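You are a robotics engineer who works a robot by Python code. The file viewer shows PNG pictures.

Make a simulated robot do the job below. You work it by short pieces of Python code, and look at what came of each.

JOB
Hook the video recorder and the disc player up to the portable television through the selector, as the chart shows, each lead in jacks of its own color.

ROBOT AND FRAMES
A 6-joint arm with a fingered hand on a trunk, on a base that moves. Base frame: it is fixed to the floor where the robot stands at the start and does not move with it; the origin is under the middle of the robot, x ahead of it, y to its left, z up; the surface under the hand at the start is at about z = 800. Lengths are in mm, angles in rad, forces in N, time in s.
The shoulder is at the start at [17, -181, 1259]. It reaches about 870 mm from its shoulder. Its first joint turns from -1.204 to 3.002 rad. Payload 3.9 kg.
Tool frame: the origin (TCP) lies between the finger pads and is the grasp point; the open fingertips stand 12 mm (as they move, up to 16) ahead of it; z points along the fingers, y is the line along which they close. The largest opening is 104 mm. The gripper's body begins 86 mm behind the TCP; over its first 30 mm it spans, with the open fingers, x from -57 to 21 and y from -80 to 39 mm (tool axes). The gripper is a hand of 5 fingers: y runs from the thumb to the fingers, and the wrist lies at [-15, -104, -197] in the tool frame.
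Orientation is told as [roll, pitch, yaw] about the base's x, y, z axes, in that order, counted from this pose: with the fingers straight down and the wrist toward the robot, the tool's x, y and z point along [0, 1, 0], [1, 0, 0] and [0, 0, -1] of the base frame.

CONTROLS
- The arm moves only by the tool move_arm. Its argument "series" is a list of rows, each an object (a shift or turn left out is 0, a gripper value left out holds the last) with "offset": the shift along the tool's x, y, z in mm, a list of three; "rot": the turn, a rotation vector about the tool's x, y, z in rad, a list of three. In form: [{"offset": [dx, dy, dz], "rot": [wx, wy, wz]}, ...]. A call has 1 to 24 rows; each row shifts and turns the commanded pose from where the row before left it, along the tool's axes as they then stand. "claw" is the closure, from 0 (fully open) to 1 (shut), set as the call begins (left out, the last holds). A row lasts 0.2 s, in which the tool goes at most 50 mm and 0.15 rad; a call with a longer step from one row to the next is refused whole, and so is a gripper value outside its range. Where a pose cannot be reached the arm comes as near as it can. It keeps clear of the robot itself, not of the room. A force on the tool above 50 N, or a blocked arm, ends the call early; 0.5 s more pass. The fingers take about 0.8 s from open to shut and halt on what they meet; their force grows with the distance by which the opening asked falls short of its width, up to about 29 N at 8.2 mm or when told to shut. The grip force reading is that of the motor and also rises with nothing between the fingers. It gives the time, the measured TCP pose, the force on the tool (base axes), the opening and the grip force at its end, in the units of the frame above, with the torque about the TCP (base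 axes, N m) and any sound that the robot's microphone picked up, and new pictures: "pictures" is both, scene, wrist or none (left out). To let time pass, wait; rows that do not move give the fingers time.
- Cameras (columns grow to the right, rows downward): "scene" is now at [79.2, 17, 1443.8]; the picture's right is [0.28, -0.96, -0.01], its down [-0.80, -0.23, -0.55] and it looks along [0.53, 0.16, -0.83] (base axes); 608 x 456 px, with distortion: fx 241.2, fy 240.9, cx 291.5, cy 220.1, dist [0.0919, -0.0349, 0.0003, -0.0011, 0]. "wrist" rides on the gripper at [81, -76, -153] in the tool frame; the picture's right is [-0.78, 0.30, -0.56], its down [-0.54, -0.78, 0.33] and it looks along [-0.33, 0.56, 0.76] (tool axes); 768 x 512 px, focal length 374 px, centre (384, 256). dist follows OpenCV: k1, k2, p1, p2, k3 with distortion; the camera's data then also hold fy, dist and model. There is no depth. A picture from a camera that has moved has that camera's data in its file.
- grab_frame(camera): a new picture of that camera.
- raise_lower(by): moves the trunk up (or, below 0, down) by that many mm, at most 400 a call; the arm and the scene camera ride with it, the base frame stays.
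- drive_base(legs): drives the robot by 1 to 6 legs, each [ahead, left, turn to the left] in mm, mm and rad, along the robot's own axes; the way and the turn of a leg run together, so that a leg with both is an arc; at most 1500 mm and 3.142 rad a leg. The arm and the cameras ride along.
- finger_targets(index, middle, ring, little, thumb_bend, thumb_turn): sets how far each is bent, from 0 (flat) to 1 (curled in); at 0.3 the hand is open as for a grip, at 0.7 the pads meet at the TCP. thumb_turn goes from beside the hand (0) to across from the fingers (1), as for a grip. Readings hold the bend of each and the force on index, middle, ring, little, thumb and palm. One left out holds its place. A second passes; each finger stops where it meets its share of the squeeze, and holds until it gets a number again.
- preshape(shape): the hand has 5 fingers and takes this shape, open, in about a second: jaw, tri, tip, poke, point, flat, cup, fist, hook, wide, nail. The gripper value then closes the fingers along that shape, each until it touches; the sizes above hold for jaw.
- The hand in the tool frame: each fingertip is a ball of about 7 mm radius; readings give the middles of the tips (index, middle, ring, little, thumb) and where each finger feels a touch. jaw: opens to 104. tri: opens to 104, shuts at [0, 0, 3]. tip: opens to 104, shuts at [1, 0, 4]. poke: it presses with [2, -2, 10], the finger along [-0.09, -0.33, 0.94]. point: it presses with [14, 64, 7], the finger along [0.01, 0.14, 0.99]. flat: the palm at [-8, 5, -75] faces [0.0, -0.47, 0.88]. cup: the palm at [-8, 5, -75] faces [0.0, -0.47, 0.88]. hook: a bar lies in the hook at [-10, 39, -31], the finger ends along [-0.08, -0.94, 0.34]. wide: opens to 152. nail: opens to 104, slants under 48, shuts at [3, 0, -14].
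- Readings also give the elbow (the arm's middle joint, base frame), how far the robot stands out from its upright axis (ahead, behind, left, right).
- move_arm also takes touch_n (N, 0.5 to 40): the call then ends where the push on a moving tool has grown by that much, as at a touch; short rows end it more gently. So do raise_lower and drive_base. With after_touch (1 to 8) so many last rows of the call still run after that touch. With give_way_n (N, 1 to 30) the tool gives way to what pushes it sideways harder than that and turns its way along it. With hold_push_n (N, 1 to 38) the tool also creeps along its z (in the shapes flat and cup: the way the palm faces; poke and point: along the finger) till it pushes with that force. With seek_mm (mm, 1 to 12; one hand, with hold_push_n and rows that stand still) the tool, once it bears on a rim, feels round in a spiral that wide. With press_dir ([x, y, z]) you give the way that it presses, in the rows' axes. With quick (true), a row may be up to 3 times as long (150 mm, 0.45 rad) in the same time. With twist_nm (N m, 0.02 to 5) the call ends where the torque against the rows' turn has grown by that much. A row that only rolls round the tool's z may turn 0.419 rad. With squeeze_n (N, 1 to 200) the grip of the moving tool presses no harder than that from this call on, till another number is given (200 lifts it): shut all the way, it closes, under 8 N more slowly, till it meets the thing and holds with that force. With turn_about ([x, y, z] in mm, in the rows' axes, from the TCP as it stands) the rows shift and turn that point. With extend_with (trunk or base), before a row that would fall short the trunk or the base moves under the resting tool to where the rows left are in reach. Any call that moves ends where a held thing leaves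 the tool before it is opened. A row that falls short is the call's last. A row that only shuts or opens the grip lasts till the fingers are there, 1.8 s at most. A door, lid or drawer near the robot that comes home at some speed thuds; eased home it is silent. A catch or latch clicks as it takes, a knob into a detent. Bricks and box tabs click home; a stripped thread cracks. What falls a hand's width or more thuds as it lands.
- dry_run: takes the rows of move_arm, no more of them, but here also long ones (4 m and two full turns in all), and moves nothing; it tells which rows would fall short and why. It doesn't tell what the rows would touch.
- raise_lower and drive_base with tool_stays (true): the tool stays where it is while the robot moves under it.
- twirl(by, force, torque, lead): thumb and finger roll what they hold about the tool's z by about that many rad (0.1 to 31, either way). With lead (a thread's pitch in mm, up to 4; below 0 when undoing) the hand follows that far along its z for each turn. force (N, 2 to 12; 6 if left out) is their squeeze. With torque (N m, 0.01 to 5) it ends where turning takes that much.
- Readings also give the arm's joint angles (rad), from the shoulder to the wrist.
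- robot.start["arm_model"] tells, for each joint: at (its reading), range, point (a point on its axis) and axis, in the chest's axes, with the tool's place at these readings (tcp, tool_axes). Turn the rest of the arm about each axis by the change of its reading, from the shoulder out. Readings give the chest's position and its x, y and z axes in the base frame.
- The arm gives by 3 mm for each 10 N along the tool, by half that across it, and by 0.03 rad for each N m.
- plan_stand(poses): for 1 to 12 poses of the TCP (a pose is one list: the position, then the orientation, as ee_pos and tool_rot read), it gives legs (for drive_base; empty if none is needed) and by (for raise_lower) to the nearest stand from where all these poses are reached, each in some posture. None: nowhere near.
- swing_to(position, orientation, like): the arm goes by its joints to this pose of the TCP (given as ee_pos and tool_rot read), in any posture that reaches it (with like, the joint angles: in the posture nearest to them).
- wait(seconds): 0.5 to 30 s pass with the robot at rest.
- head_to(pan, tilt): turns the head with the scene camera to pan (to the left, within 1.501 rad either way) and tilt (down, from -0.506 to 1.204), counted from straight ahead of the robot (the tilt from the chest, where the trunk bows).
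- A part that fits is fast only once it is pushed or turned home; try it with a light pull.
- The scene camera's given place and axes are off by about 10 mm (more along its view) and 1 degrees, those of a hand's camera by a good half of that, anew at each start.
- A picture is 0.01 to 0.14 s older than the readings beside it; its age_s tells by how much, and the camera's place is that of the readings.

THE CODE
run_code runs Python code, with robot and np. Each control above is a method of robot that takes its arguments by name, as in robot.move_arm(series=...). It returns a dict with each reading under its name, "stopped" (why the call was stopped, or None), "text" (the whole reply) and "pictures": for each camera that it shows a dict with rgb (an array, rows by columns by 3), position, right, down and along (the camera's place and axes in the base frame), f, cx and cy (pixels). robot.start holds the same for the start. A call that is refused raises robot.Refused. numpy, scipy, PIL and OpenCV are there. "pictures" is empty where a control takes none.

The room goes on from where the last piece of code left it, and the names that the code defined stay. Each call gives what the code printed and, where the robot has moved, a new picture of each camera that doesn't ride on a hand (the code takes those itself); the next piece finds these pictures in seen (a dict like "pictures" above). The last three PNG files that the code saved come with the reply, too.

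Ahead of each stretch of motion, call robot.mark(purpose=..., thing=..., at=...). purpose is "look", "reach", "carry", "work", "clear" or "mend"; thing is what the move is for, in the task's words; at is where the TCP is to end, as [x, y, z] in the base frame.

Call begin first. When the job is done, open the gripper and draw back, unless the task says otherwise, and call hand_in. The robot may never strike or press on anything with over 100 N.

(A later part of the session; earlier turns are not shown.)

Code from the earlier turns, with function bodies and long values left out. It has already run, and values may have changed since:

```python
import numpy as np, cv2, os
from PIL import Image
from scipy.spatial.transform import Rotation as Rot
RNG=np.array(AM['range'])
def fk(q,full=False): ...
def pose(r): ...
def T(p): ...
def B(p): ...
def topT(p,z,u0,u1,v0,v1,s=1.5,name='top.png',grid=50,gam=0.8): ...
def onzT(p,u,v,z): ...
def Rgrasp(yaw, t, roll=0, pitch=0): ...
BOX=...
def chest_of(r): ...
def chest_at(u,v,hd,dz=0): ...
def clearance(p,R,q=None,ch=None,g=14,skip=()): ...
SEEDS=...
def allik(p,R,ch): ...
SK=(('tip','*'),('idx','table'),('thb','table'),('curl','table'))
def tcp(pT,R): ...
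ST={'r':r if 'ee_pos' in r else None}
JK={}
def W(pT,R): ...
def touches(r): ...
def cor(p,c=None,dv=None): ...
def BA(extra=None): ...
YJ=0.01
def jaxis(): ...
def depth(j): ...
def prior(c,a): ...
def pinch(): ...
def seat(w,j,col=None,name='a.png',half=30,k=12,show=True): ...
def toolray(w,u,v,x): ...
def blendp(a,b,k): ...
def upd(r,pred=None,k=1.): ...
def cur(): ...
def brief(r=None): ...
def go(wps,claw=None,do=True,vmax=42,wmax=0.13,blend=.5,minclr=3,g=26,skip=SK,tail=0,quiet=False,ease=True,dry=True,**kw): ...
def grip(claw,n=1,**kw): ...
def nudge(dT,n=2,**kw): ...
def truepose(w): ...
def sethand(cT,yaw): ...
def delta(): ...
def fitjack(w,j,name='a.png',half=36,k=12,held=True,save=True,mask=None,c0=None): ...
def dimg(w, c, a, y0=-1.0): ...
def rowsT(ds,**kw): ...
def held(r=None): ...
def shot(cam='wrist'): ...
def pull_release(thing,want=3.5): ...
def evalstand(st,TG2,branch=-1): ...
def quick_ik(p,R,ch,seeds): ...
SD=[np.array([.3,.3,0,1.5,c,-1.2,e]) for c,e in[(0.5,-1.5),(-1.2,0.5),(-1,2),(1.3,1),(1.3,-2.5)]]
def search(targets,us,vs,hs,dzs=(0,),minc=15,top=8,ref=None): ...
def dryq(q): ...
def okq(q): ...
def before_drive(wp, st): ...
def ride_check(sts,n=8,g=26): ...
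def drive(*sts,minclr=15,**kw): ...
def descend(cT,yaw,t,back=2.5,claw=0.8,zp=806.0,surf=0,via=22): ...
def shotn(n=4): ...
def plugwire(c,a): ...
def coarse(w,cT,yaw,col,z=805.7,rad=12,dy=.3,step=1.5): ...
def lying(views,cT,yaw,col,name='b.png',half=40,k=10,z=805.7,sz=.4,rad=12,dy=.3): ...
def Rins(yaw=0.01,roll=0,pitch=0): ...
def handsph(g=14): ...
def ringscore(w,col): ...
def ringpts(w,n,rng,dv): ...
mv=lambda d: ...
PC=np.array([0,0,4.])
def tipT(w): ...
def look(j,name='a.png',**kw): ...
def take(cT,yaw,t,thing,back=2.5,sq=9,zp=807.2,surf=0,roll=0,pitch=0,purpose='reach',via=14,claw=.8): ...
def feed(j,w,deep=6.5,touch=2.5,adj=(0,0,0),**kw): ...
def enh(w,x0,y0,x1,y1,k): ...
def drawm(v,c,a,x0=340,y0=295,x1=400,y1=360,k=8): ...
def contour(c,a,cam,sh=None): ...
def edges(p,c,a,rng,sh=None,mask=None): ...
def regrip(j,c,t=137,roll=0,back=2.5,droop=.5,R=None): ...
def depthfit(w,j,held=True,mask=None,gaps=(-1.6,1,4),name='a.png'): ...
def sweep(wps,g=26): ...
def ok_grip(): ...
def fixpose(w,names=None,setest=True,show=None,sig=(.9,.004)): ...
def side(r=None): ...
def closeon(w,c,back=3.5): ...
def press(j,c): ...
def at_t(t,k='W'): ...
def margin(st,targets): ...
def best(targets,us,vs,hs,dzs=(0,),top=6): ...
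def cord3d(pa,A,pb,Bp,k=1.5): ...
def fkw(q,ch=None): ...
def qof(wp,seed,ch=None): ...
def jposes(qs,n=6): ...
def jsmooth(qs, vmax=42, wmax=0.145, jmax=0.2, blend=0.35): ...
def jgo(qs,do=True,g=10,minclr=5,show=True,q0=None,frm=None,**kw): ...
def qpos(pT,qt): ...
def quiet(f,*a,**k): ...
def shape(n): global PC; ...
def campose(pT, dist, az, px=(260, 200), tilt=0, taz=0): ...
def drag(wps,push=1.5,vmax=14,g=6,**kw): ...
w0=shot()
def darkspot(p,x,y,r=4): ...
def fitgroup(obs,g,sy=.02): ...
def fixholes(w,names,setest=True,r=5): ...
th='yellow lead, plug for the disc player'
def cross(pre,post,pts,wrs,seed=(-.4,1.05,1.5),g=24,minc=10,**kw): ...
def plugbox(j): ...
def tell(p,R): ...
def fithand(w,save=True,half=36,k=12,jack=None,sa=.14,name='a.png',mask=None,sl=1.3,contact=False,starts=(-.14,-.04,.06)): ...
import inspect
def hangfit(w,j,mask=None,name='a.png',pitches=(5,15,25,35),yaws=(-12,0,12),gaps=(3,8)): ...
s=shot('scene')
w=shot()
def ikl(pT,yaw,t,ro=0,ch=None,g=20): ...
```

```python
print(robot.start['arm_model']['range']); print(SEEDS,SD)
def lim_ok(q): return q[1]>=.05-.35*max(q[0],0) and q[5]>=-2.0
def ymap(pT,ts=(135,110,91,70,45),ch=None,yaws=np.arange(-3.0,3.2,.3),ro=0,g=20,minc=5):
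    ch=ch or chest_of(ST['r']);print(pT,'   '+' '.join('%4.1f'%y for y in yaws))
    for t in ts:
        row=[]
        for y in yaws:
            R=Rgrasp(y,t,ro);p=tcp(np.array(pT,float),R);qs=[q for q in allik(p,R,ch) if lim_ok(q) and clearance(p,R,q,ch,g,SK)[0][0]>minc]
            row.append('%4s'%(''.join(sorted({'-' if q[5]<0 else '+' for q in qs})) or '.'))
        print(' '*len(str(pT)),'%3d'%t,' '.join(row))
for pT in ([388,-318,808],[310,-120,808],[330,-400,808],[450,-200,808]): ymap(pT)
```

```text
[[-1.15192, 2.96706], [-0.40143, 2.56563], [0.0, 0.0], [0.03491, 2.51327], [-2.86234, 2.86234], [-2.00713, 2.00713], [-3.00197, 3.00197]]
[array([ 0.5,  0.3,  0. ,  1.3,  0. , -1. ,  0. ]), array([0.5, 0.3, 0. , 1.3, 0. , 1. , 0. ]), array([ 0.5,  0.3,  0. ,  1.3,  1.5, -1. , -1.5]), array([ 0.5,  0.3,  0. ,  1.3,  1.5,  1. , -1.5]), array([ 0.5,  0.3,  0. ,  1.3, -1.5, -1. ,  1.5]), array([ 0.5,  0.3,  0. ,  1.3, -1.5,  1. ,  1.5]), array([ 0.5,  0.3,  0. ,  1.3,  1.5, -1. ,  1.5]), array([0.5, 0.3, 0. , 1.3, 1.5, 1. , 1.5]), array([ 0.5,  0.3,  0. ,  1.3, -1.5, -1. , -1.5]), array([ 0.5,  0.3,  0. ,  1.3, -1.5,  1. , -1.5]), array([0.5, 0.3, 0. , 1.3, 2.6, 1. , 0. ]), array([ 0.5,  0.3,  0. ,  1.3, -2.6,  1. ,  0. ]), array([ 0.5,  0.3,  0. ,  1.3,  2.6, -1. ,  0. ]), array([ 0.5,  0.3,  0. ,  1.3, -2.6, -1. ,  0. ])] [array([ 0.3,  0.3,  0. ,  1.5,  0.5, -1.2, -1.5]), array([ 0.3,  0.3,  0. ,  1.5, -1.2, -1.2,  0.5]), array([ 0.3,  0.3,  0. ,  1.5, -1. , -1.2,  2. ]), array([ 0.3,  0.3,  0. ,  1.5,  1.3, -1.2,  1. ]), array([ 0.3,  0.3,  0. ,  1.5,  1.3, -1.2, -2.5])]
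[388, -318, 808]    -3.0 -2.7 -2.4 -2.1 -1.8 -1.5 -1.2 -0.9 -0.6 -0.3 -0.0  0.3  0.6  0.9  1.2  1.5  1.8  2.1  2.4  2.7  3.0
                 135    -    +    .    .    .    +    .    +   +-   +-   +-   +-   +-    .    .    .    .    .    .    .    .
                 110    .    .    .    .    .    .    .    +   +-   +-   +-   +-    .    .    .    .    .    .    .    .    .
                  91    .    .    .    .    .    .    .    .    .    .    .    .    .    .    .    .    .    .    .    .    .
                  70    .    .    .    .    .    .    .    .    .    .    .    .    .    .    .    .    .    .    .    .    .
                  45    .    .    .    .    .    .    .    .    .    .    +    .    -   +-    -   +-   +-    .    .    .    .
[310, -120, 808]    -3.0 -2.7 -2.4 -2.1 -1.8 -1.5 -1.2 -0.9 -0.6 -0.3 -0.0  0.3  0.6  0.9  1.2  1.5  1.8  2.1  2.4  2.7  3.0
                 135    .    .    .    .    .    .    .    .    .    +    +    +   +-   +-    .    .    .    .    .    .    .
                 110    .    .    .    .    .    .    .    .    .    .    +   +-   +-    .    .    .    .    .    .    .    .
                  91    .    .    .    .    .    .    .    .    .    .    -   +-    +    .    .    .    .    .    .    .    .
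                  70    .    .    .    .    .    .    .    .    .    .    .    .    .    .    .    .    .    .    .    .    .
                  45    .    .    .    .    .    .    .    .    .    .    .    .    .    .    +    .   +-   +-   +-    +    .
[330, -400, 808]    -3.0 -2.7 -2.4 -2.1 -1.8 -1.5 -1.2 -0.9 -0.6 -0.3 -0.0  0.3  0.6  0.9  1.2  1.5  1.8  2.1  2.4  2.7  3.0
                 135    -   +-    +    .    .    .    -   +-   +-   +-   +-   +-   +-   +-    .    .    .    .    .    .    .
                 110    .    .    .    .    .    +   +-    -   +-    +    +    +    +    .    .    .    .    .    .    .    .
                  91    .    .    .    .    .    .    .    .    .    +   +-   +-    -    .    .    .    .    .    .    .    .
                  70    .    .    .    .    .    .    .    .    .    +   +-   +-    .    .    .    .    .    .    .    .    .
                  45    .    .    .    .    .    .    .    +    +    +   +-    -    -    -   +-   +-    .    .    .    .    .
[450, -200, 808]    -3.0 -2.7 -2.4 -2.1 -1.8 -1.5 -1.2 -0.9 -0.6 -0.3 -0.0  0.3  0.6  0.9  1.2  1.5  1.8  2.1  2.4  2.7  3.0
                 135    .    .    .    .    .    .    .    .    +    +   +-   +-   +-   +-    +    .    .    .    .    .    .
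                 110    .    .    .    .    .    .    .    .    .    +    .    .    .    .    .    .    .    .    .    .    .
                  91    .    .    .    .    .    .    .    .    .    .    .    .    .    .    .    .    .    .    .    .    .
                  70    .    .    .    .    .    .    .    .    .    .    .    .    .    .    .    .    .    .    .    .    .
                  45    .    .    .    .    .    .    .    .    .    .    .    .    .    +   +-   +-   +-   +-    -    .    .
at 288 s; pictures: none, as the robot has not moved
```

```python
def ikfree(p,R,q0,it=40):
    q=np.array(q0,float);idx=[0,1,3,4,5,6]
    for _ in range(it):
        pp,RR,pts,axs=fk(q,True);e=np.r_[p-pp,200*Rot.from_matrix(R@RR.T).as_rotvec()]
        if np.linalg.norm(e)<0.1: break
        J=np.array([np.r_[np.cross(axs[i],pp-pts[i]),200*axs[i]] for i in idx]).T
        dq=J.T@np.linalg.solve(J@J.T+9*np.eye(6),e);m=np.abs(dq).max()
        if m>0.6: dq*=0.6/m
        q[idx]+=dq;q[3]=np.clip(q[3],.03,2.9)
    q=(q+np.pi)%(2*np.pi)-np.pi
    return q,np.linalg.norm(e)
SE2=[np.array([.2,.3,0,1.5,a,b,c_]) for a,b,c_ in [(0,-1,0),(0,1,0),(1.6,-1,-1.6),(-1.6,1,1.6),(1.6,1,1.6),(-1.6,-1,-1.6),(3,1,0),(3,-1,3)]]
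def allq(p,R,ch):
    out=[];pl,Rl=ch[1].T@(p-ch[0]),ch[1].T@R
    for s in SE2:
        q,e=ikfree(pl,Rl,s)
        if e<.5 and not any(np.abs(q-o).max()<.05 for o in out): out.append(q)
    return out
def qmargin(q):
    m=np.minimum(q-RNG[:,0],RNG[:,1]-q);m[2]=9;return min(m.min(),q[1]-(.05-.35*max(q[0],0))+.05)
def ymap(pT,ts=(135,110,91,70,45),ch=None,yaws=np.arange(-3.0,3.2,.3),ro=0,g=20,minc=5):
    ch=ch or chest_of(ST['r']);print(pT);print('    '+' '.join('%4.1f'%y for y in yaws))
    for t in ts:
        row=[]
        for y in yaws:
            R=Rgrasp(y,t,ro);p=tcp(np.array(pT,float),R);qs=[q for q in allq(p,R,ch) if qmargin(q)>0.02]
            ok=[q for q in qs if clearance(p,R,q,ch,g,SK)[0][0]>minc]
            row.append('%4s'%(''.join(sorted({'-' if q[5]<0 else '+' for q in ok})) or ('x' if qs else '.')))
        print('%3d'%t,' '.join(row))
import time;t0=time.time()
for pT in ([388,-318,808],[310,-120,808],[330,-400,808]): ymap(pT)
print(time.time()-t0)
```

```text
[388, -318, 808]
    -3.0 -2.7 -2.4 -2.1 -1.8 -1.5 -1.2 -0.9 -0.6 -0.3 -0.0  0.3  0.6  0.9  1.2  1.5  1.8  2.1  2.4  2.7  3.0
135    -    +    .    .    .    +    .    .   +-   +-   +-   +-   +-    x    .    .    .    .    .    .    .
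110    .    .    .    .    .    .    +   +-   +-   +-   +-   +-    x    x    .    .    .    .    .    .    .
 91    .    .    .    .    .    .    .    x    x    x    x    x    x    .    .    .    .    .    .    .    .
 70    .    .    .    .    .    .    .    .    .    .    x    x    x    x    x    x    x    .    .    .    .
 45    .    .    .    .    .    .    .    .    .    .    +    .    -   +-    -   +-   +-    x    x    .    .
[310, -120, 808]
    -3.0 -2.7 -2.4 -2.1 -1.8 -1.5 -1.2 -0.9 -0.6 -0.3 -0.0  0.3  0.6  0.9  1.2  1.5  1.8  2.1  2.4  2.7  3.0
135    .    .    .    .    .    .    .    .    .    +    +   +-   +-   +-    .    .    .    .    .    .    .
110    .    .    .    .    .    .    .    .    .    .    +   +-   +-    x    x    .    .    .    .    .    .
 91    .    .    .    .    .    .    .    .    .    .    -    +    +    x    .    .    .    .    .    .    .
 70    .    .    .    .    .    .    .    .    .    .    .    .    .    .    x    x    x    x    x    x    .
 45    .    .    .    .    .    .    .    .    .    .    .    .    .    .    +    -   +-   +-   +-    +    .
[330, -400, 808]
    -3.0 -2.7 -2.4 -2.1 -1.8 -1.5 -1.2 -0.9 -0.6 -0.3 -0.0  0.3  0.6  0.9  1.2  1.5  1.8  2.1  2.4  2.7  3.0
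135    -   +-    +    .    .    -    -    -   +-   +-   +-   +-   +-   +-    .    .    .    .    .    .    .
110    .    x    x    .    .    +   +-    -   +-    +    +    +    +    .    .    .    .    .    .    .    .
 91    .    .    x    .    .    x    x    x    x    +   +-   +-    -    .    .    .    .    .    .    .    .
 70    .    .    .    .    .    x    .    .    +    +   +-   +-    x    x    x    x    .    .    .    .    .
 45    .    .    .    .    .    .    .    +    +    +   +-    -    -    -   +-   +-    x    x    x    .    .
38.71560859680176
at 288 s; pictures: none, as the robot has not moved
```

```python
def ev(st,TG,g=20):
    ch=chest_at(*st);print('stand',st)
    for n,(pT,yaw,t,ro) in TG.items():
        R=Rgrasp(yaw,t,ro);p=tcp(np.array(pT,float),R);qs=sorted([q for q in allq(p,R,ch) if qmargin(q)>0],key=lambda q:q[5])
        print('  %-6s'%n,' | '.join('%s m%.2f %s'%(q[[0,1,3,4,5,6]].round(2).tolist(),qmargin(q),clearance(p,R,q,ch,g,SK)[0]) for q in qs) or 'none')
def jt(j,t=137,ro=0): return (JK[j]-15*jaxis(),YJ,t,ro)
TG={'y2':([652,-424,808],-.45,138,0),'y2d':([560,-450,808],-.45,138,0),'tvY':jt('tvY',135),'tvR':jt('tvR',135),'oW':jt('oW'),'w1':([520,-178,808],1.25,138,0),'r1':([620,-205,808],.9,138,0),'r1d':([600,-90,808],.9,138,0),'wA':([388,-318,808],2.75,42,0),'tvWA':jt('tvW',45)}
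for st in [(-33,-11,-.089),(63,13,.1),(44,-147,.35),(-40,-150,.6),(20,-200,.7)]: ev(st,TG)
```

```text
stand (-33, -11, -0.089)
  y2     none
  y2d    [0.51, 0.44, 1.12, 1.05, -0.95, -1.85] m0.62 (-2.0, 'flange', 'disc') | [0.56, 0.5, 0.67, -1.73, 0.86, 0.78] m0.63 (-10.0, 'fore', 'disc')
  tvY    [0.97, 0.05, 0.92, 0.81, -1.27, -1.98] m0.39 (11.0, 'curl', 'tv') | [1.03, 0.18, 0.5, -2.11, 1.13, 0.79] m0.46 (11.0, 'curl', 'tv')
  tvR    [1.08, 0.17, 0.71, 0.93, -1.27, -2.12] m0.54 (10.0, 'curl', 'tv') | [1.21, 0.26, 0.11, -2.01, 1.11, 0.53] m0.08 (10.0, 'curl', 'tv')
  oW     [0.9, 0.08, 0.71, 0.91, -1.12, -2.2] m0.40 (9.0, 'curl', 'sel') | [1.02, 0.17, 0.11, -1.93, 0.97, 0.42] m0.08 (9.0, 'curl', 'sel')
  w1     none
  r1     none
  r1d    none
  wA     none
  tvWA   [0.84, -0.25, 0.78, -1.01, -1.06, 2.15] m0.04 (10.0, 'fore', 'chart') | [0.8, -0.11, 1.15, 2.4, 1.2, -1.34] m0.17 (16.0, 'idx', 'tv')
stand (63, 13, 0.1)
  y2     [0.21, 0.72, 1.34, 1.24, -0.76, -1.66] m0.79 (6.0, 'curl', 'sel') | [0.26, 0.72, 0.88, -1.47, 0.75, 0.87] m0.81 (-21.0, 'hub', 'disc')
  y2d    [-0.24, 1.02, 1.61, 1.51, -0.46, -1.6] m0.91 (-2.0, 'flange', 'disc') | [-0.17, 0.91, 1.18, -1.09, 0.59, 0.79] m0.91 (-10.0, 'fore', 'disc')
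  tvY    [0.44, 0.48, 1.72, 1.06, -1.29, -1.59] m0.63 (11.0, 'curl', 'tv') | [0.47, 0.59, 1.31, -1.85, 1.17, 1.17] m0.75 (11.0, 'curl', 'tv')
  tvR    [0.44, 0.66, 1.61, 1.27, -1.24, -1.69] m0.77 (10.0, 'curl', 'tv') | [0.49, 0.69, 1.17, -1.69, 1.19, 1.02] m0.82 (10.0, 'curl', 'tv')
  oW     [0.28, 0.46, 1.58, 1.12, -1.13, -1.8] m0.56 (9.0, 'curl', 'sel') | [0.32, 0.54, 1.15, -1.75, 1.04, 0.91] m0.65 (9.0, 'curl', 'sel')
  w1     [0.51, 0.46, 0.82, -2.01, 2.0, -0.06] m0.00 (47.0, 'cam', 'table')
  r1     [0.74, 0.39, 0.8, 1.2, -1.84, -2.77] m0.17 (28.0, 'flange', 'sel') | [0.85, 0.46, 0.23, -2.05, 1.72, -0.1] m0.20 (28.0, 'flange', 'sel')
  r1d    [0.54, 0.22, 1.23, 1.15, -1.79, -2.5] m0.21 (25.0, 'curl', 'rec') | [0.58, 0.31, 0.78, -1.99, 1.68, 0.25] m0.32 (25.0, 'curl', 'rec')
  wA     [0.17, 0.76, 1.31, 1.64, -1.87, -0.87] m0.13 (11.0, 'wrist', 'disc') | [0.23, 0.74, 0.84, -1.68, 1.89, 1.82] m0.11 (-24.0, 'hub', 'disc')
  tvWA   [0.42, -0.07, 1.54, -0.81, -1.3, 1.9] m0.08 (7.0, 'fore', 'chart') | [0.41, 0.23, 1.81, 2.66, 1.52, -1.37] m0.21 (16.0, 'idx', 'tv')
stand (44, -147, 0.35)
  y2     [-0.14, 0.71, 1.7, 0.64, -0.57, -0.91] m0.71 (6.0, 'curl', 'sel') | [-0.11, 0.86, 1.35, -1.78, 0.41, 1.6] m0.86 (6.0, 'curl', 'sel')
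  y2d    [-0.59, 0.92, 1.85, 0.16, -0.27, -0.24] m0.57 (-2.0, 'flange', 'disc') | [-0.59, 1.13, 1.6, -1.57, 0.04, 1.69] m0.57 (-2.0, 'flange', 'disc') | [-0.58, 1.21, 1.61, -1.97, 0.04, 2.18] m0.57 (-2.0, 'flange', 'disc')
  tvY    [0.33, 0.38, 1.89, 0.73, -1.24, -1.32] m0.49 (11.0, 'curl', 'tv') | [0.36, 0.61, 1.55, -2.06, 1.03, 1.56] m0.73 (11.0, 'curl', 'tv')
  tvR    [0.23, 0.66, 1.89, 0.97, -1.08, -1.29] m0.62 (10.0, 'curl', 'tv') | [0.27, 0.79, 1.5, -1.82, 0.94, 1.45] m0.88 (10.0, 'curl', 'tv')
  oW     [0.15, 0.35, 1.77, 0.77, -1.02, -1.47] m0.41 (9.0, 'curl', 'sel') | [0.18, 0.54, 1.41, -1.97, 0.83, 1.32] m0.60 (9.0, 'curl', 'sel')
  w1     [0.29, 0.38, 1.55, 1.35, -1.86, -2.46] m0.15 (47.0, 'cam', 'table') | [0.33, 0.44, 1.1, -1.84, 1.79, 0.27] m0.22 (42.0, 'elbow', 'disc')
  r1     [0.43, 0.43, 1.29, 1.34, -1.62, -2.39] m0.39 (28.0, 'flange', 'sel') | [0.49, 0.47, 0.83, -1.78, 1.56, 0.33] m0.45 (20.0, 'fore', 'sel')
  r1d    [0.44, 0.17, 1.38, 1.09, -1.6, -2.28] m0.33 (25.0, 'curl', 'rec') | [0.48, 0.27, 0.96, -1.95, 1.48, 0.49] m0.44 (25.0, 'curl', 'rec')
  wA     [-0.2, 0.88, 1.75, 1.8, -1.38, -0.58] m0.63 (11.0, 'wrist', 'disc') | [-0.15, 0.78, 1.32, -1.39, 1.5, 2.17] m0.51 (-39.0, 'hub', 'disc')
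  tvWA   [0.45, -0.15, 1.48, -1.01, -1.45, 2.1] m0.01 (16.0, 'idx', 'tv') | [0.42, 0.08, 1.82, 2.36, 1.66, -1.28] m0.23 (16.0, 'idx', 'tv')
stand (-40, -150, 0.6)
  y2     [-0.3, 0.97, 1.48, 0.65, -0.28, -0.57] m0.85 (6.0, 'curl', 'sel') | [-0.25, 1.0, 1.13, -1.15, 0.23, 1.22] m0.90 (-10.0, 'hub', 'disc')
  y2d    none
  tvY    [0.22, 0.83, 1.72, 0.98, -0.9, -1.17] m0.80 (11.0, 'curl', 'tv') | [-0.93, 2.3, 1.72, 2.11, 0.45, -1.02] m0.22 (11.0, 'curl', 'tv') | [0.27, 0.92, 1.31, -1.75, 0.8, 1.49] m1.01 (11.0, 'curl', 'tv')
  tvR    [0.02, 1.12, 1.7, 1.27, -0.66, -1.21] m0.81 (10.0, 'curl', 'tv') | [-0.8, 2.0, 1.71, 1.74, 0.28, -0.93] m0.35 (10.0, 'curl', 'tv') | [0.1, 1.08, 1.27, -1.41, 0.71, 1.29] m1.11 (10.0, 'curl', 'tv')
  oW     [0.08, 0.72, 1.6, 1.0, -0.73, -1.34] m0.75 (9.0, 'curl', 'sel') | [0.13, 0.79, 1.18, -1.62, 0.65, 1.21] m0.83 (9.0, 'curl', 'sel')
  w1     [0.3, 0.68, 1.3, 1.6, -1.68, -2.56] m0.32 (47.0, 'cam', 'table') | [0.36, 0.67, 0.83, -1.63, 1.7, 0.15] m0.31 (47.0, 'cam', 'table')
  r1     [0.52, 0.68, 0.93, 1.53, -1.52, -2.55] m0.45 (28.0, 'flange', 'sel') | [0.62, 0.68, 0.38, -1.65, 1.53, 0.12] m0.35 (28.0, 'flange', 'sel')
  r1d    [0.51, 0.49, 1.13, 1.35, -1.45, -2.34] m0.56 (25.0, 'curl', 'rec') | [0.57, 0.52, 0.64, -1.73, 1.4, 0.36] m0.60 (25.0, 'curl', 'rec')
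  wA     [-0.34, 1.14, 1.51, 2.19, -1.19, -0.8] m0.68 (11.0, 'wrist', 'disc') | [-0.27, 0.95, 1.12, -1.07, 1.38, 2.03] m0.63 (-34.0, 'hub', 'disc')
  tvWA   [0.5, 0.24, 1.35, -0.71, -1.55, 2.26] m0.41 (16.0, 'idx', 'tv') | [0.49, 0.51, 1.6, 2.69, 1.73, -1.02] m0.17 (16.0, 'idx', 'tv')
stand (20, -200, 0.7)
  y2     [-0.81, 1.3, 1.48, -1.19, -0.25, 1.72] m0.34 (6.0, 'curl', 'sel') | [-0.9, 1.62, 1.79, 2.65, 0.53, -1.82] m0.22 (6.0, 'curl', 'sel')
  y2d    none
  tvY    [-0.13, 1.02, 2.0, 0.71, -0.71, -0.67] m0.52 (11.0, 'curl', 'tv') | [-0.08, 1.2, 1.64, -1.85, 0.52, 1.99] m0.87 (11.0, 'curl', 'tv')
  tvR    none
  oW     [-0.2, 0.77, 1.86, 0.67, -0.61, -0.9] m0.65 (9.0, 'curl', 'sel') | [-0.18, 0.94, 1.51, -1.79, 0.43, 1.67] m0.94 (9.0, 'curl', 'sel')
  w1     [-0.03, 0.81, 1.67, 1.73, -1.38, -2.39] m0.61 (47.0, 'cam', 'table') | [0.03, 0.73, 1.23, -1.43, 1.47, 0.35] m0.54 (30.0, 'elbow', 'disc')
  r1     [0.08, 0.85, 1.45, 1.75, -1.21, -2.3] m0.70 (28.0, 'flange', 'sel') | [0.13, 0.77, 1.0, -1.35, 1.3, 0.42] m0.71 (15.0, 'fore', 'sel')
  r1d    [0.22, 0.54, 1.53, 1.37, -1.28, -2.1] m0.62 (25.0, 'curl', 'rec') | [0.27, 0.56, 1.08, -1.63, 1.25, 0.6] m0.65 (23.0, 'fore', 'sel')
  wA     [-0.79, 1.44, 1.75, 2.69, -0.73, -1.09] m0.17 (11.0, 'wrist', 'disc') | [-0.74, 1.1, 1.51, -0.73, 0.95, 1.95] m0.41 (-31.0, 'hub', 'disc')
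  tvWA   [0.36, 0.2, 1.59, -0.78, -1.72, 2.28] m0.29 (16.0, 'idx', 'tv') | [0.34, 0.53, 1.85, 2.66, 1.95, -0.97] m0.06 (16.0, 'idx', 'tv')
at 288 s; pictures: none, as the robot has not moved
```

```python
TG={('wA',y,t,ro).__str__():([388,-318,812],y,t,ro) for y in (2.75,2.4) for t in (45,55,65) for ro in (0,-12)}
def ev(st,TG,g=20,n_=1):
    ch=chest_at(*st);print('stand',st)
    for n,(pT,yaw,t,ro) in TG.items():
        R=Rgrasp(yaw,t,ro);p=tcp(np.array(pT,float),R);qs=sorted([q for q in allq(p,R,ch) if qmargin(q)>0],key=lambda q:q[5])
        print('  %-6s'%(n,),' | '.join('%s m%.2f %s'%(q[[0,1,3,4,5,6]].round(2).tolist(),qmargin(q),clearance(p,R,q,ch,g,SK)[:n_]) for q in qs) or 'none')
ev((30,-150,.4),TG,n_=2)
print(BOX); print(ST['r']['text'])
```

```text
stand (30, -150, 0.4)
  ('wA', 2.75, 45, 0) [-0.2, 0.92, 1.69, 1.89, -1.38, -0.6] m0.63 [(7.0, 'wrist', 'disc'), (22.0, 'palm', 'table')] | [-0.15, 0.8, 1.26, -1.33, 1.51, 2.17] m0.49 [(-43.0, 'hub', 'disc'), (22.0, 'palm', 'table')]
  ('wA', 2.75, 45, -12) [-0.22, 0.93, 1.58, 2.09, -1.36, -0.86] m0.65 [(-21.0, 'wrist', 'disc'), (27.0, 'palm', 'table')] | [-0.17, 0.77, 1.18, -1.17, 1.53, 1.95] m0.48 [(-68.0, 'hub', 'disc'), (13.0, 'fore', 'p_dY')]
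  ('wA', 2.75, 55, 0) [-0.08, 0.82, 1.5, 1.92, -1.58, -0.57] m0.43 [(-17.0, 'wrist', 'disc'), (7.0, 'palm', 'table')] | [-0.03, 0.72, 1.06, -1.36, 1.7, 2.19] m0.31 [(-68.0, 'hub', 'disc'), (7.0, 'palm', 'table')]
  ('wA', 2.75, 55, -12) [-0.07, 0.82, 1.39, 2.07, -1.6, -0.8] m0.41 [(-40.0, 'wrist', 'disc'), (11.0, 'palm', 'table')] | [-0.02, 0.69, 0.97, -1.24, 1.74, 1.98] m0.27 [(-85.0, 'fore', 'disc'), (-10.0, 'hub', 'table')]
  ('wA', 2.75, 65, 0) [0.04, 0.74, 1.3, 1.94, -1.76, -0.55] m0.25 [(-45.0, 'wrist', 'disc'), (-9.0, 'palm', 'table')] | [0.09, 0.66, 0.84, -1.4, 1.86, 2.18] m0.15 [(-80.0, 'fore', 'disc'), (-13.0, 'hub', 'table')]
  ('wA', 2.75, 65, -12) [0.07, 0.72, 1.17, 2.04, -1.81, -0.76] m0.20 [(-65.0, 'wrist', 'disc'), (-4.0, 'palm', 'table')] | [0.13, 0.63, 0.72, -1.33, 1.93, 1.97] m0.08 [(-79.0, 'fore', 'disc'), (-36.0, 'hub', 'table')]
  ('wA', 2.4, 45, 0) [-0.5, 1.16, 1.81, 2.17, -0.83, -0.58] m0.65 [(-3.0, 'wrist', 'disc'), (22.0, 'palm', 'table')] | [-0.44, 0.91, 1.44, -1.03, 1.07, 2.25] m0.71 [(-39.0, 'hub', 'disc'), (6.0, 'hub', 'p_dY')]
  ('wA', 2.4, 45, -12) [-0.52, 1.13, 1.71, 2.45, -0.86, -0.97] m0.41 [(-24.0, 'wrist', 'disc'), (27.0, 'palm', 'table')] | [-0.48, 0.86, 1.4, -0.85, 1.08, 1.96] m0.67 [(-41.0, 'hub', 'disc'), (-18.0, 'fore', 'p_dY')]
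  ('wA', 2.4, 55, 0) [-0.37, 1.02, 1.64, 2.21, -1.08, -0.57] m0.65 [(-29.0, 'wrist', 'disc'), (7.0, 'palm', 'table')] | [-0.32, 0.82, 1.27, -1.03, 1.29, 2.27] m0.72 [(-64.0, 'fore', 'disc'), (-1.0, 'fore', 'p_dY')]
  ('wA', 2.4, 55, -12) [-0.37, 0.99, 1.54, 2.39, -1.13, -0.87] m0.47 [(-49.0, 'wrist', 'disc'), (11.0, 'palm', 'table')] | [-0.33, 0.77, 1.21, -0.89, 1.33, 2.02] m0.68 [(-69.0, 'hub', 'disc'), (-22.0, 'fore', 'p_dY')]
  ('wA', 2.4, 65, 0) [-0.25, 0.91, 1.46, 2.24, -1.3, -0.55] m0.62 [(-56.0, 'wrist', 'disc'), (-9.0, 'palm', 'table')] | [-0.21, 0.73, 1.08, -1.03, 1.48, 2.29] m0.52 [(-77.0, 'fore', 'disc'), (-24.0, 'fore', 'p_dY')]
  ('wA', 2.4, 65, -12) [-0.23, 0.87, 1.35, 2.36, -1.38, -0.8] m0.50 [(-71.0, 'wrist', 'disc'), (-4.0, 'palm', 'table')] | [-0.18, 0.69, 1.0, -0.94, 1.56, 2.07] m0.45 [(-73.0, 'hub', 'disc'), (-40.0, 'hub', 'table')]
{'table': ([286, -856, 770], [950, 404, 800]), 'sel': ([673, -423, 800], [900, -29, 896]), 'shelf': ([701, -444, 800], [950, -12, 917]), 'tv': ([704, -390, 915], [945, -100, 1172]), 'disc': ([385, -850, 800], [661, -479, 888]), 'rec': ([327, -44, 800], [600, 315, 893]), 'wallR': ([-2000, -1200, 0], [1200, -880, 2500]), 'wallB': ([965, -1200, 0], [1300, 2000, 2500]), 'lip': ([935, -856, 800], [965, 404, 840]), 'table2': ([270, 404, 760], [965, 1600, 800]), 'p_dR': ([np.float64(345.55060038724554), np.float64(-598.1408109338354), np.float64(835.0362277863704)], [np.float64(385.55060038724554), np.float64(-586.1408109338354), np.float64(847.0362277863704)]), 'p_dY': ([np.float64(345.08606697164197), np.float64(-530.5424070421325), np.float64(835.0362277863704)], [np.float64(385.08606697164197), np.float64(-518.5424070421325), np.float64(847.0362277863704)])}
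t: 288.1
ee_pos: [483.4, -417.4, 846.2]
tool_rot: [-0.738, 0.002, 1.832]
force: [-0.4, 0.0, 0.5]
mean force: [0.74, 0.19, -0.34]
moment: [-0.03, 0.0, -0.01]
finger_gap: 20.3
finger_force: 0.0
shape: tip
bend: [0.61, 0.94, 0.96, 0.98, 0.62, 1.0]
finger forces: [0.1, 0.0, 0.0, 0.0, 0.0, 0.1]
fingertips: [[0.2, 18.8, 3.7], [-8.3, -4.3, -48.2], [-25.4, -6.2, -57.3], [-36.8, -8.9, -64.7], [0.0, -16.9, 3.6]]
joint angles: [0.112, 0.92, 0.0, 0.918, -1.187, 1.314, 0.394]
elbow: [109.9, -446.0, 1063.8]
joints allow a turn about the tool's z of: [1.396, -2.793]
trunk travel left (down, up): [-363.0, 94.0]
robot x, y, heading: [-28.8, -18.6, 0.161]
stands out: [456.0, 324.0, 284.0, 668.0]
chest position: [-48.8, -27.2, 1259.5]
chest axes: [[0.9863, 0.1633, -0.0248], [-0.1633, 0.9866, 0.0042], [0.0252, -0.0001, 0.9997]]
head pan, tilt: [-0.667, 0.789]
at 288 s; pictures: none, as the robot has not moved
```

```python
TG={'yA':([785,-578,808],1.9,42,0),'yA2':([818,-583,808],1.9,42,0),'rA':([882,-525,808],1.57,42,0),'rAr':([882,-525,808],1.57,42,10),'yB':([785,-578,808],1.9,138,0),'yBrev':([785,-578,808],1.9-np.pi,138,0),'rBrev':([882,-525,808],-1.3,138,0)}
for st in [(100,-330,.3),(100,-450,.3),(100,-450,0),(120,-350,0),(120,-350,.3,-100)]: ev(st,TG)
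topT(s,803,640,960,-880,-420,s=2,name='a.png')
```

```text
stand (100, -330, 0.3)
  yA     none
  yA2    none
  rA     none
  rAr    none
  yB     none
  yBrev  [0.43, 0.18, 1.11, -0.52, -0.82, -0.07] m0.33 [(-6.0, 'elbow', 'disc')]
  rBrev  none
stand (100, -450, 0.3)
  yA     none
  yA2    none
  rA     none
  rAr    none
  yB     none
  yBrev  [0.53, -0.04, 0.97, -0.82, -0.85, 0.08] m0.14 [(-0.0, 'fore', 'disc')] | [0.5, 0.16, 1.25, 2.67, 1.0, 2.94] m0.06 [(4.0, 'cam', 'disc')]
  rBrev  none
stand (100, -450, 0)
  yA     none
  yA2    none
  rA     none
  rAr    none
  yB     none
  yBrev  [0.71, -0.16, 0.9, 2.46, 0.8, 2.88] m0.09 [(4.0, 'cam', 'disc')]
  rBrev  none
stand (120, -350, 0)
  yA     none
  yA2    none
  rA     none
  rAr    none
  yB     none
  yBrev  [0.6, -0.16, 0.86, -0.79, -0.67, -0.12] m0.05 [(4.0, 'cam', 'disc')] | [0.58, 0.04, 1.12, 2.75, 0.81, 2.69] m0.11 [(4.0, 'cam', 'disc')]
  rBrev  none
stand (120, -350, 0.3, -100)
  yA     [0.7, 0.69, 0.91, 1.39, -1.32, -0.23] m0.68 [(22.0, 'elbow', 'disc')] | [0.81, 0.69, 0.37, -1.68, 1.3, 2.43] m0.33 [(-19.0, 'fore', 'disc')]
  yA2    none
  rA     [0.94, 0.49, 0.64, 1.05, -1.01, -0.04] m0.61 [(9.0, 'curl', 'lip')]
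  rAr    none
  yB     none
  yBrev  [0.42, 0.16, 1.48, -0.44, -1.15, -0.26] m0.31 [(-73.0, 'elbow', 'disc')]
  rBrev  [0.81, 0.07, 0.81, -0.66, -0.94, -0.04] m0.35 [(-67.0, 'cam', 'shelf')] | [0.79, 0.27, 1.04, 2.78, 1.06, 2.86] m0.08 [(-67.0, 'cam', 'shelf')]
at 288 s; pictures: a.png
```

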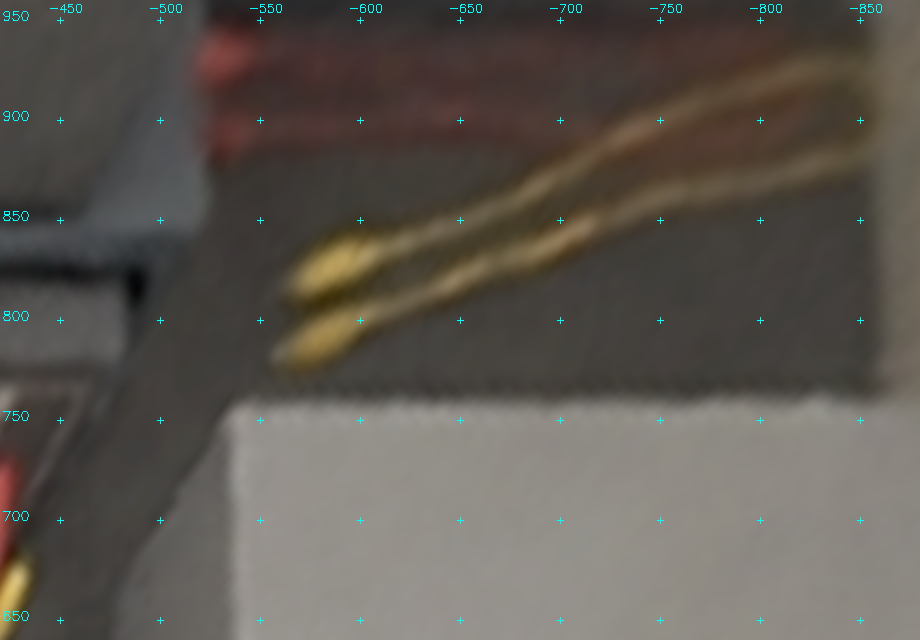

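```python
S1=(30,-150,.4)
Rw=Rgrasp(1.25,138,0);wp_h=W(np.array([518,-182,885.]),Rw)
pre_wp=before_drive(wp_h,S1);print(tell(*pre_wp))
q_post=qof(pre_wp,[.29,.45,1.55,1.35,-1.86,-2.46]);print(q_post.round(2),qmargin(q_post))
p,R=cur();q_ret=qof((p+B([-22,0,32]),R),ST['r']['joint angles']);print(q_ret.round(2))
qm=cross([q_ret],[q_post],[np.array(x,float) for x in ([330,-500,900],[330,-470,890],[340,-450,900],[320,-430,880])],[(-.4,-.2),(-.7,.2),(-.7,.6),(0,-.6),(0,0)],seed=(-.4,.9,1.5))
```

```text
[ 383.   -268.    885.      0.76    0.      3.  ]
[ 0.29  0.57  0.    1.73  1.58 -1.83 -2.25] 0.18182409201306493
[-0.04  1.04  0.    1.06 -1.02  1.25  0.43]
Traceback (most recent call last):
  File "code194", line 6, in <module>
    qm=cross([q_ret],[q_post],[np.array(x,float) for x in ([330,-500,900],[330,-470,890],[340,-450,900],[320,-430,880])],[(-.4,-.2),(-.7,.2),(-.7,.6),(0,-.6),(0,0)],seed=(-.4,.9,1.5))
  File "code166", line 6, in cross
    raise RuntimeError('no crossing')
RuntimeError: no crossing
at 288 s; pictures: scene
```

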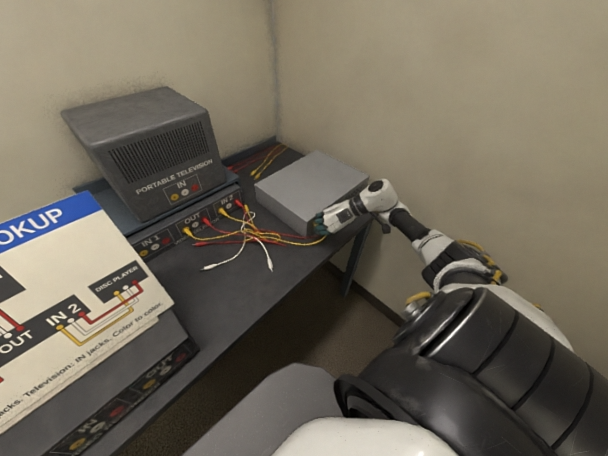

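```python
for pT,wr in [([330,-500,900],(-.4,-.2)),([328,-560,890],(-.7,.6)),([340,-450,900],(0,0))]:
    qm=qpos(np.array(pT,float),[-.4,.9,1.5,wr[0],0,wr[1]]);print(qm.round(2));jgo([q_ret,qm,q_post],do=False,g=20)
```

```text
[-0.73  1.33  0.    1.79 -0.4   0.   -0.2 ]
rows 26 [(-11.0, 'curl', 'p_dY', 14), (-2.0, 'idx', 'p_dR', 12), (8.0, 'curl', 'disc', 16), (39.0, 'palm', 'table', 15)]
   [ 357.   -528.    878.     -0.01   -4.      7.  ] [-0.08  1.05  1.1  -0.99  1.15  0.37]
   [ 374.   -526.    897.     -0.09  -13.     17.  ] [-0.31  1.15  1.34 -0.78  0.77  0.18]
   [ 376.   -516.    901.     -0.19  -21.     22.  ] [-0.51  1.24  1.56 -0.59  0.38 -0.01]
   [ 380.   -544.    911.     -0.43  -27.     27.  ] [-0.58  1.24  1.7  -0.33  0.01 -0.28]
   [ 368.   -601.    912.     -0.71  -32.     27.  ] [-0.51  1.17  1.76 -0.03 -0.33 -0.59]
   [ 341.  -632.   878.    -0.8  -37.    17. ] [-0.35  1.05  1.76  0.33 -0.67 -0.95]
   [ 332.   -596.    831.     -0.57  -37.      2.  ] [-0.19  0.92  1.75  0.65 -0.97 -1.28]
   [ 341.   -532.    807.     -0.28  -30.     -9.  ] [-0.07  0.84  1.75  0.88 -1.18 -1.52]
   [ 355.   -465.    804.     -0.03  -21.    -15.  ] [ 0.03  0.76  1.74  1.07 -1.35 -1.72]
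   [ 368.   -401.    815.      0.19  -12.    -14.  ] [ 0.11  0.7   1.74  1.23 -1.5  -1.89]
   [ 378.   -343.    838.      0.42   -5.    -10.  ] [ 0.19  0.64  1.73  1.38 -1.64 -2.04]
   [ 383.   -292.    867.      0.64   -1.     -2.  ] [ 0.26  0.59  1.73  1.51 -1.76 -2.18]
   [ 383.   -268.    885.      0.76    0.      3.  ] [ 0.29  0.57  1.73  1.58 -1.83 -2.25]
would fall short: row 7, 8 (row 7: the arm can't take that pose from this posture; short by 21.0 mm and 0.175 rad; another posture of the arm reaches the last pose; with extend_with the robot looks for a place from which the rows are in reach)
[-0.74  1.46  0.    1.62 -0.7   0.    0.6 ]
rows 29 [(-9.0, 'curl', 'p_dY', 17), (-3.0, 'curl', 'p_dR', 15), (7.0, 'palm', 'disc', 18), (43.0, 'palm', 'table', 18)]
   [ 350.   -538.    873.     -0.05   -3.      3.  ] [-0.09  1.07  1.1  -1.01  1.14  0.44]
   [ 352.   -565.    879.     -0.24  -12.      6.  ] [-0.32  1.21  1.29 -0.89  0.75  0.5 ]
   [ 354.   -573.    883.     -0.41  -18.     10.  ] [-0.53  1.34  1.46 -0.79  0.35  0.54]
   [ 372.   -601.    912.     -0.67  -19.     21.  ] [-0.59  1.35  1.58 -0.55 -0.02  0.36]
   [ 364.   -657.    935.     -0.96  -21.     27.  ] [-0.51  1.27  1.63 -0.25 -0.34  0.02]
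   [ 332.   -692.    918.     -1.15  -27.     24.  ] [-0.39  1.16  1.66  0.08 -0.62 -0.37]
   [ 310.   -675.    871.     -1.07  -34.     11.  ] [-0.24  1.03  1.67  0.39 -0.88 -0.77]
   [ 311.   -621.    830.     -0.76  -36.     -3.  ] [-0.13  0.93  1.68  0.65 -1.08 -1.09]
   [ 324.   -557.    808.     -0.44  -30.    -14.  ] [-0.03  0.85  1.69  0.86 -1.25 -1.34]
   [ 340.   -492.    803.     -0.17  -22.    -19.  ] [ 0.04  0.78  1.7   1.03 -1.38 -1.56]
   [ 357.   -429.    810.      0.07  -13.    -19.  ] [ 0.11  0.72  1.71  1.18 -1.51 -1.75]
   [ 370.  -371.   828.     0.3   -6.   -15. ] [ 0.17  0.67  1.71  1.32 -1.62 -1.92]
   [ 379.   -317.    853.      0.53   -2.     -7.  ] [ 0.23  0.62  1.72  1.45 -1.72 -2.09]
   [ 383.   -276.    879.      0.72    0.      1.  ] [ 0.28  0.58  1.72  1.56 -1.81 -2.22]
would fall short: row 6, 7, 8, 9, 10, 11, 17, 18, 19, 20, 21, 22, 23, 24 (row 6: the arm can't take that pose from this posture; short by 18.0 mm and 0.122 rad; another posture of the arm reaches the last pose; with extend_with the robot looks for a place from which the rows are in reach)
[-0.72  1.36  0.    1.92  0.    0.    0.  ]
rows 25 [(-8.0, 'idx', 'p_dY', 12), (4.0, 'curl', 'disc', 10), (25.0, 'thb', 'p_dR', 12), (53.0, 'palm', 'table', 14)]
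   [ 361.   -524.    887.     -0.02   -1.      7.  ] [-0.08  1.05  1.11 -0.95  1.15  0.39]
   [ 388.   -506.    928.     -0.14   -2.     17.  ] [-0.31  1.16  1.39 -0.63  0.77  0.26]
   [ 391.  -482.   932.    -0.3    0.    18. ] [-0.51  1.26  1.66 -0.31  0.38  0.13]
   [ 387.   -506.    917.     -0.54   -4.     16.  ] [-0.57  1.27  1.82  0.02 -0.01 -0.13]
   [ 367.   -558.    892.     -0.75  -14.     14.  ] [-0.49  1.18  1.86  0.33 -0.38 -0.49]
   [ 346.   -574.    857.     -0.75  -22.      6.  ] [-0.33  1.05  1.84  0.62 -0.71 -0.88]
   [ 342.   -535.    823.     -0.51  -24.     -6.  ] [-0.16  0.92  1.81  0.87 -1.01 -1.24]
   [ 350.   -476.    811.     -0.22  -19.    -14.  ] [-0.04  0.83  1.79  1.06 -1.23 -1.51]
   [ 362.   -417.    816.      0.04  -12.    -15.  ] [ 0.06  0.75  1.77  1.21 -1.4  -1.73]
   [ 372.   -363.    832.      0.28   -6.    -13.  ] [ 0.14  0.68  1.75  1.35 -1.56 -1.92]
   [ 380.   -313.    855.      0.52   -2.     -6.  ] [ 0.22  0.62  1.74  1.46 -1.69 -2.08]
   [ 383.   -276.    880.      0.72    0.      1.  ] [ 0.28  0.58  1.73  1.56 -1.8  -2.22]
would fall short: row 6, 7, 8, 9, 10 (row 6: the arm can't take that pose from this posture; short by 5.0 mm and 0.035 rad; another posture of the arm reaches the last pose; with extend_with the robot looks for a place from which the rows are in reach)
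at 288 s; pictures: scene
```

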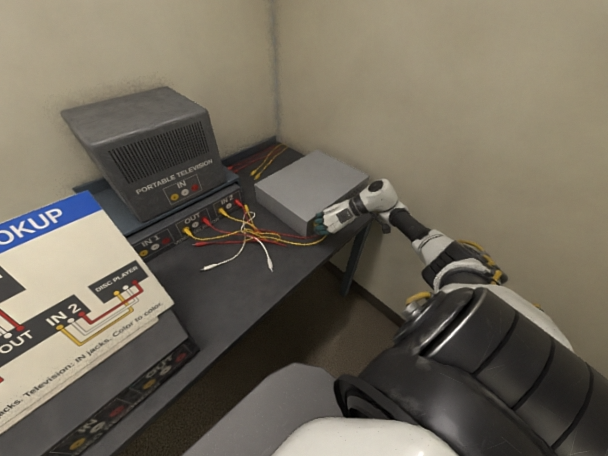

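```python
def wline(qa,qb,mid=None,n=10,bulge=(0,0,0),wb=(0,0)):
    # pinch on a (bulged) line, wrist joints going evenly
    def pin(q): p,R=fkw(q);return T(p+R@PC)
    A_,B_=pin(qa),pin(qb);out=[]
    for k in np.linspace(0,1,n+1)[1:-1]:
        q=qa+(qb-qa)*k;b=4*k*(1-k);q[4]+=wb[0]*b;q[6]+=wb[1]*b
        if out: q[[0,1,3]]=out[-1][[0,1,3]]
        out.append(qpos(A_+(B_-A_)*k+b*np.array(bulge,float),q))
    return out+[qb]
def tryw(pre,qa,qb,bulges,wbs,g=20,minc=8,post=[],show=False):
    for bu in bulges:
        for wb in wbs:
            qs=pre+wline(qa,qb,bulge=bu,wb=wb)+post;ps,tx=quiet(jgo,qs,do=False,g=g,blend=.5);L=tx.strip().split('\n');c=float(L[0].split('[(')[1].split(',')[0])
            print(bu,wb,L[0][:90],'|',L[-1][:130],'| m',round(min(qmargin(q) for q in qs),2))
            if 'every row' in L[-1] and c>=minc and min(qmargin(q) for q in qs)>.02: print(tx);return qs
qs=tryw([q_ret],q_ret,q_post,[(0,0,20),(0,-60,30),(40,-40,50)],[(0,0),(0,.6),(-.4,.8),(.3,.5)])
```

```text
(0, 0, 20) (0, 0) rows 56 [(19.0, 'idx', 'p_dY', 0), (30.0, 'curl', 'disc', 0), (38.0, 'thb', 'p_dR', 0), (8 | would fall short: row 3, 4, 6, 7, 8, 9, 10, 11, 12, 13, 14, 15, 16, 23, 24 (row 3: the arm can't take that pose from this posture; | m -0.91
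(0, 0, 20) (0, 0.6) rows 57 [(19.0, 'idx', 'p_dY', 0), (31.0, 'curl', 'disc', 0), (39.0, 'thb', 'p_dR', 0), (7 | would fall short: row 3, 7, 8, 9, 10, 11, 12, 13, 14, 15, 16, 23, 24 (row 3: the arm can't take that pose from this posture; short | m -0.91
(0, 0, 20) (-0.4, 0.8) rows 55 [(19.0, 'idx', 'p_dY', 0), (30.0, 'curl', 'disc', 0), (38.0, 'thb', 'p_dR', 0), (7 | would fall short: row 3, 5, 6, 7, 8, 9, 10, 11, 12, 13, 14, 15, 16, 23, 24 (row 3: the arm can't take that pose from this posture; | m -0.85
(0, 0, 20) (0.3, 0.5) rows 23 [(18.0, 'idx', 'p_dY', 0), (30.0, 'curl', 'disc', 0), (38.0, 'thb', 'p_dR', 0), (1 | would fall short: row 8 (row 8: the arm can't take that pose from this posture; short by 15.0 mm and 0.087 rad; another posture of | m 0.18
(0, -60, 30) (0, 0) rows 21 [(18.0, 'idx', 'p_dY', 0), (23.0, 'idx', 'disc', 6), (38.0, 'thb', 'p_dR', 0), (10 | would fall short: row 6, 7, 8, 9, 10, 11, 21 (row 6: the arm can't take that pose from this posture; short by 8.0 mm and 0.052 rad | m 0.18
(0, -60, 30) (0, 0.6) rows 23 [(19.0, 'idx', 'p_dY', 0), (25.0, 'idx', 'disc', 5), (38.0, 'thb', 'p_dR', 0), (12 | would fall short: row 6, 7, 8, 9, 10, 11 (row 6: the arm can't take that pose from this posture; short by 9.0 mm and 0.052 rad; an | m 0.18
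(0, -60, 30) (-0.4, 0.8) rows 56 [(19.0, 'idx', 'p_dY', 0), (26.0, 'idx', 'disc', 5), (38.0, 'thb', 'p_dR', 0), (74 | would fall short: row 3, 4, 5, 6, 7, 8, 9, 10, 11, 12, 13, 14, 15, 16, 23, 24 (row 3: the arm can't take that pose from this postu | m -0.79
(0, -60, 30) (0.3, 0.5) rows 23 [(19.0, 'idx', 'p_dY', 0), (25.0, 'idx', 'disc', 6), (38.0, 'thb', 'p_dR', 0), (12 | would fall short: row 6 (row 6: the arm can't take that pose from this posture; short by 3.0 mm and 0.017 rad; another posture of  | m 0.18
(40, -40, 50) (0, 0) rows 22 [(18.0, 'idx', 'p_dY', 0), (21.0, 'idx', 'disc', 3), (38.0, 'thb', 'p_dR', 0), (10 | would fall short: row 8 (row 8: the arm can't take that pose from this posture; short by 6.0 mm and 0.052 rad; another posture of  | m 0.18
(40, -40, 50) (0, 0.6) rows 23 [(19.0, 'idx', 'p_dY', 0), (24.0, 'idx', 'disc', 3), (39.0, 'thb', 'p_dR', 0), (12 | every row is in reach | m 0.18
rows 23 [(19.0, 'idx', 'p_dY', 0), (24.0, 'idx', 'disc', 3), (39.0, 'thb', 'p_dR', 0), (124.0, 'cam', 'table', 22)]
   [ 356.   -521.    882.     -0.03    0.      6.  ] [-0.1   1.05  1.12 -0.94  1.15  0.41]
   [ 378.   -503.    906.     -0.21    4.     14.  ] [-0.32  1.11  1.38 -0.6   0.76  0.31]
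   [ 394.   -482.    922.     -0.43   10.     17.  ] [-0.45  1.1   1.64 -0.27  0.36  0.14]
   [ 404.   -458.    930.     -0.67   16.     13.  ] [-0.43  0.98  1.9   0.07 -0.04 -0.12]
   [ 408.   -427.    930.     -0.76   12.      7.  ] [-0.33  0.88  2.08  0.41 -0.44 -0.46]
   [ 407.  -391.   924.    -0.6    2.     3. ] [-0.18  0.82  2.16  0.72 -0.81 -0.84]
   [ 404.   -362.    916.     -0.35   -5.     -1.  ] [-0.06  0.77  2.15  0.95 -1.08 -1.16]
   [ 400.   -338.    908.     -0.07   -9.     -4.  ] [ 0.04  0.72  2.1   1.13 -1.3  -1.45]
   [ 395.   -315.    898.      0.23   -8.     -5.  ] [ 0.13  0.67  2.01  1.29 -1.49 -1.73]
   [ 389.  -293.   888.     0.5   -4.    -4. ] [ 0.21  0.62  1.87  1.44 -1.66 -1.99]
   [ 384.   -273.    885.      0.72   -1.      1.  ] [ 0.28  0.58  1.75  1.56 -1.8  -2.2 ]
every row is in reach
at 288 s; pictures: scene
```

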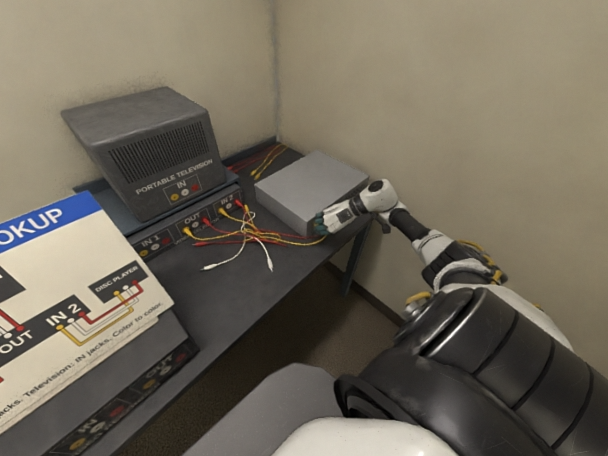

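```python
robot.mark(purpose='clear',thing='yellow lead at the disc player',at=pre_wp[0].tolist())
r=jgo(qs,g=20,blend=.5,show=False)
assert not r['stopped'] and r['joint angles'][5]<0
w0=shot()
th='white lead, plug for the selector OUT'
robot.mark(purpose='reach',thing=th,at=wp_h[0].tolist())
r=drive(S1)
w=shot();Image.fromarray(w0['rgb']).save('a.png');Image.fromarray(w['rgb']).save('b.png')
```

```text
rows 23 [(19.0, 'idx', 'p_dY', 0), (24.0, 'idx', 'disc', 3), (39.0, 'thb', 'p_dR', 0), (124.0, 'cam', 'table', 22)]
t 290.2 | pinch [ 399.7 -467.9  925.2] F [-0.   0.7 -0.7] gap 20.3 grip 0.0 ff [0.0, 0.1, 0.0, 0.0, 0.0, 0.1] q [-0.47  1.04  1.82 -0.02  0.1  -0.05]
   >> out of reach, approached as far as the arm can: row 8 (row 8: the arm can't take that pose from this posture; short by 12.0 mm and 0.105 rad)
   miss [  15.2 -196.4   39.4]
Traceback (most recent call last):
  File "code197", line 3, in <module>
    assert not r['stopped'] and r['joint angles'][5]<0
           ^^^^^^^^^^^^^^^^^^^^^^^^^^^^^^^^^^^^^^^^^^^
AssertionError
at 290 s; pictures: scene
```

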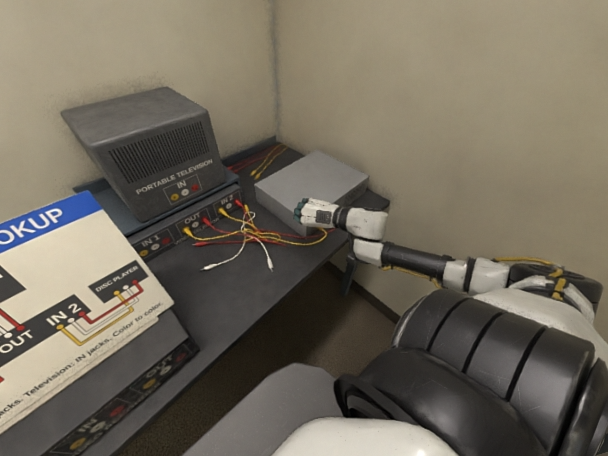

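```python
def jlin(qb,n=12,g=20,qa=None):
    qa=np.array(ST['r']['joint angles']) if qa is None else qa;ch=chest_of(ST['r']);worst=999
    for k in np.linspace(0,1,n+1):
        q=qa+(qb-qa)*k;p,R=fkw(q);c=clearance(p,R,q,ch,g,SK)[0];worst=min(worst,c[0]);print(tell(p,R),c)
    return worst
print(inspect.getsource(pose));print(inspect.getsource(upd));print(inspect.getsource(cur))
jlin(q_post)
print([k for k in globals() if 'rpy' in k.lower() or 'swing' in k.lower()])
```

```text
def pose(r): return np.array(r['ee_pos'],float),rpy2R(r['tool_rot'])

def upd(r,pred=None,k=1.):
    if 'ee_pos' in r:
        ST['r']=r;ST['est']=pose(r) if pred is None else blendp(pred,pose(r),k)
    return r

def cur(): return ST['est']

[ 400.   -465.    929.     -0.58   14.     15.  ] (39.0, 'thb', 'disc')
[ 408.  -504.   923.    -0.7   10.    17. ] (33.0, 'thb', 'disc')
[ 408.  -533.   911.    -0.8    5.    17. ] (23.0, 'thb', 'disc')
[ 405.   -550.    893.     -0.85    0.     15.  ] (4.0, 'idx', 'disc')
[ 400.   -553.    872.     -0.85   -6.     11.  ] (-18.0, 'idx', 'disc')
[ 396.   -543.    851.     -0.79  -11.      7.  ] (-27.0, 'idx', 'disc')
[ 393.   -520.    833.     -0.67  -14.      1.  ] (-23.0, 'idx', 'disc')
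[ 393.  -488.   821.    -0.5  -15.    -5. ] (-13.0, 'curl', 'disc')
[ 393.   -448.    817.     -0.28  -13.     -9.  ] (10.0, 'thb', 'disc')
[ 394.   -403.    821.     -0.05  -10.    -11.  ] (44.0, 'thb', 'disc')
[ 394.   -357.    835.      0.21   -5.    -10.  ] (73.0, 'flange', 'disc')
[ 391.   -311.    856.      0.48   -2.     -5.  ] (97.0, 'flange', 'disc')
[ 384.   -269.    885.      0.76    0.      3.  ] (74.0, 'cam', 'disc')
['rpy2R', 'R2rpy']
at 290 s; pictures: none, as the robot has not moved
```

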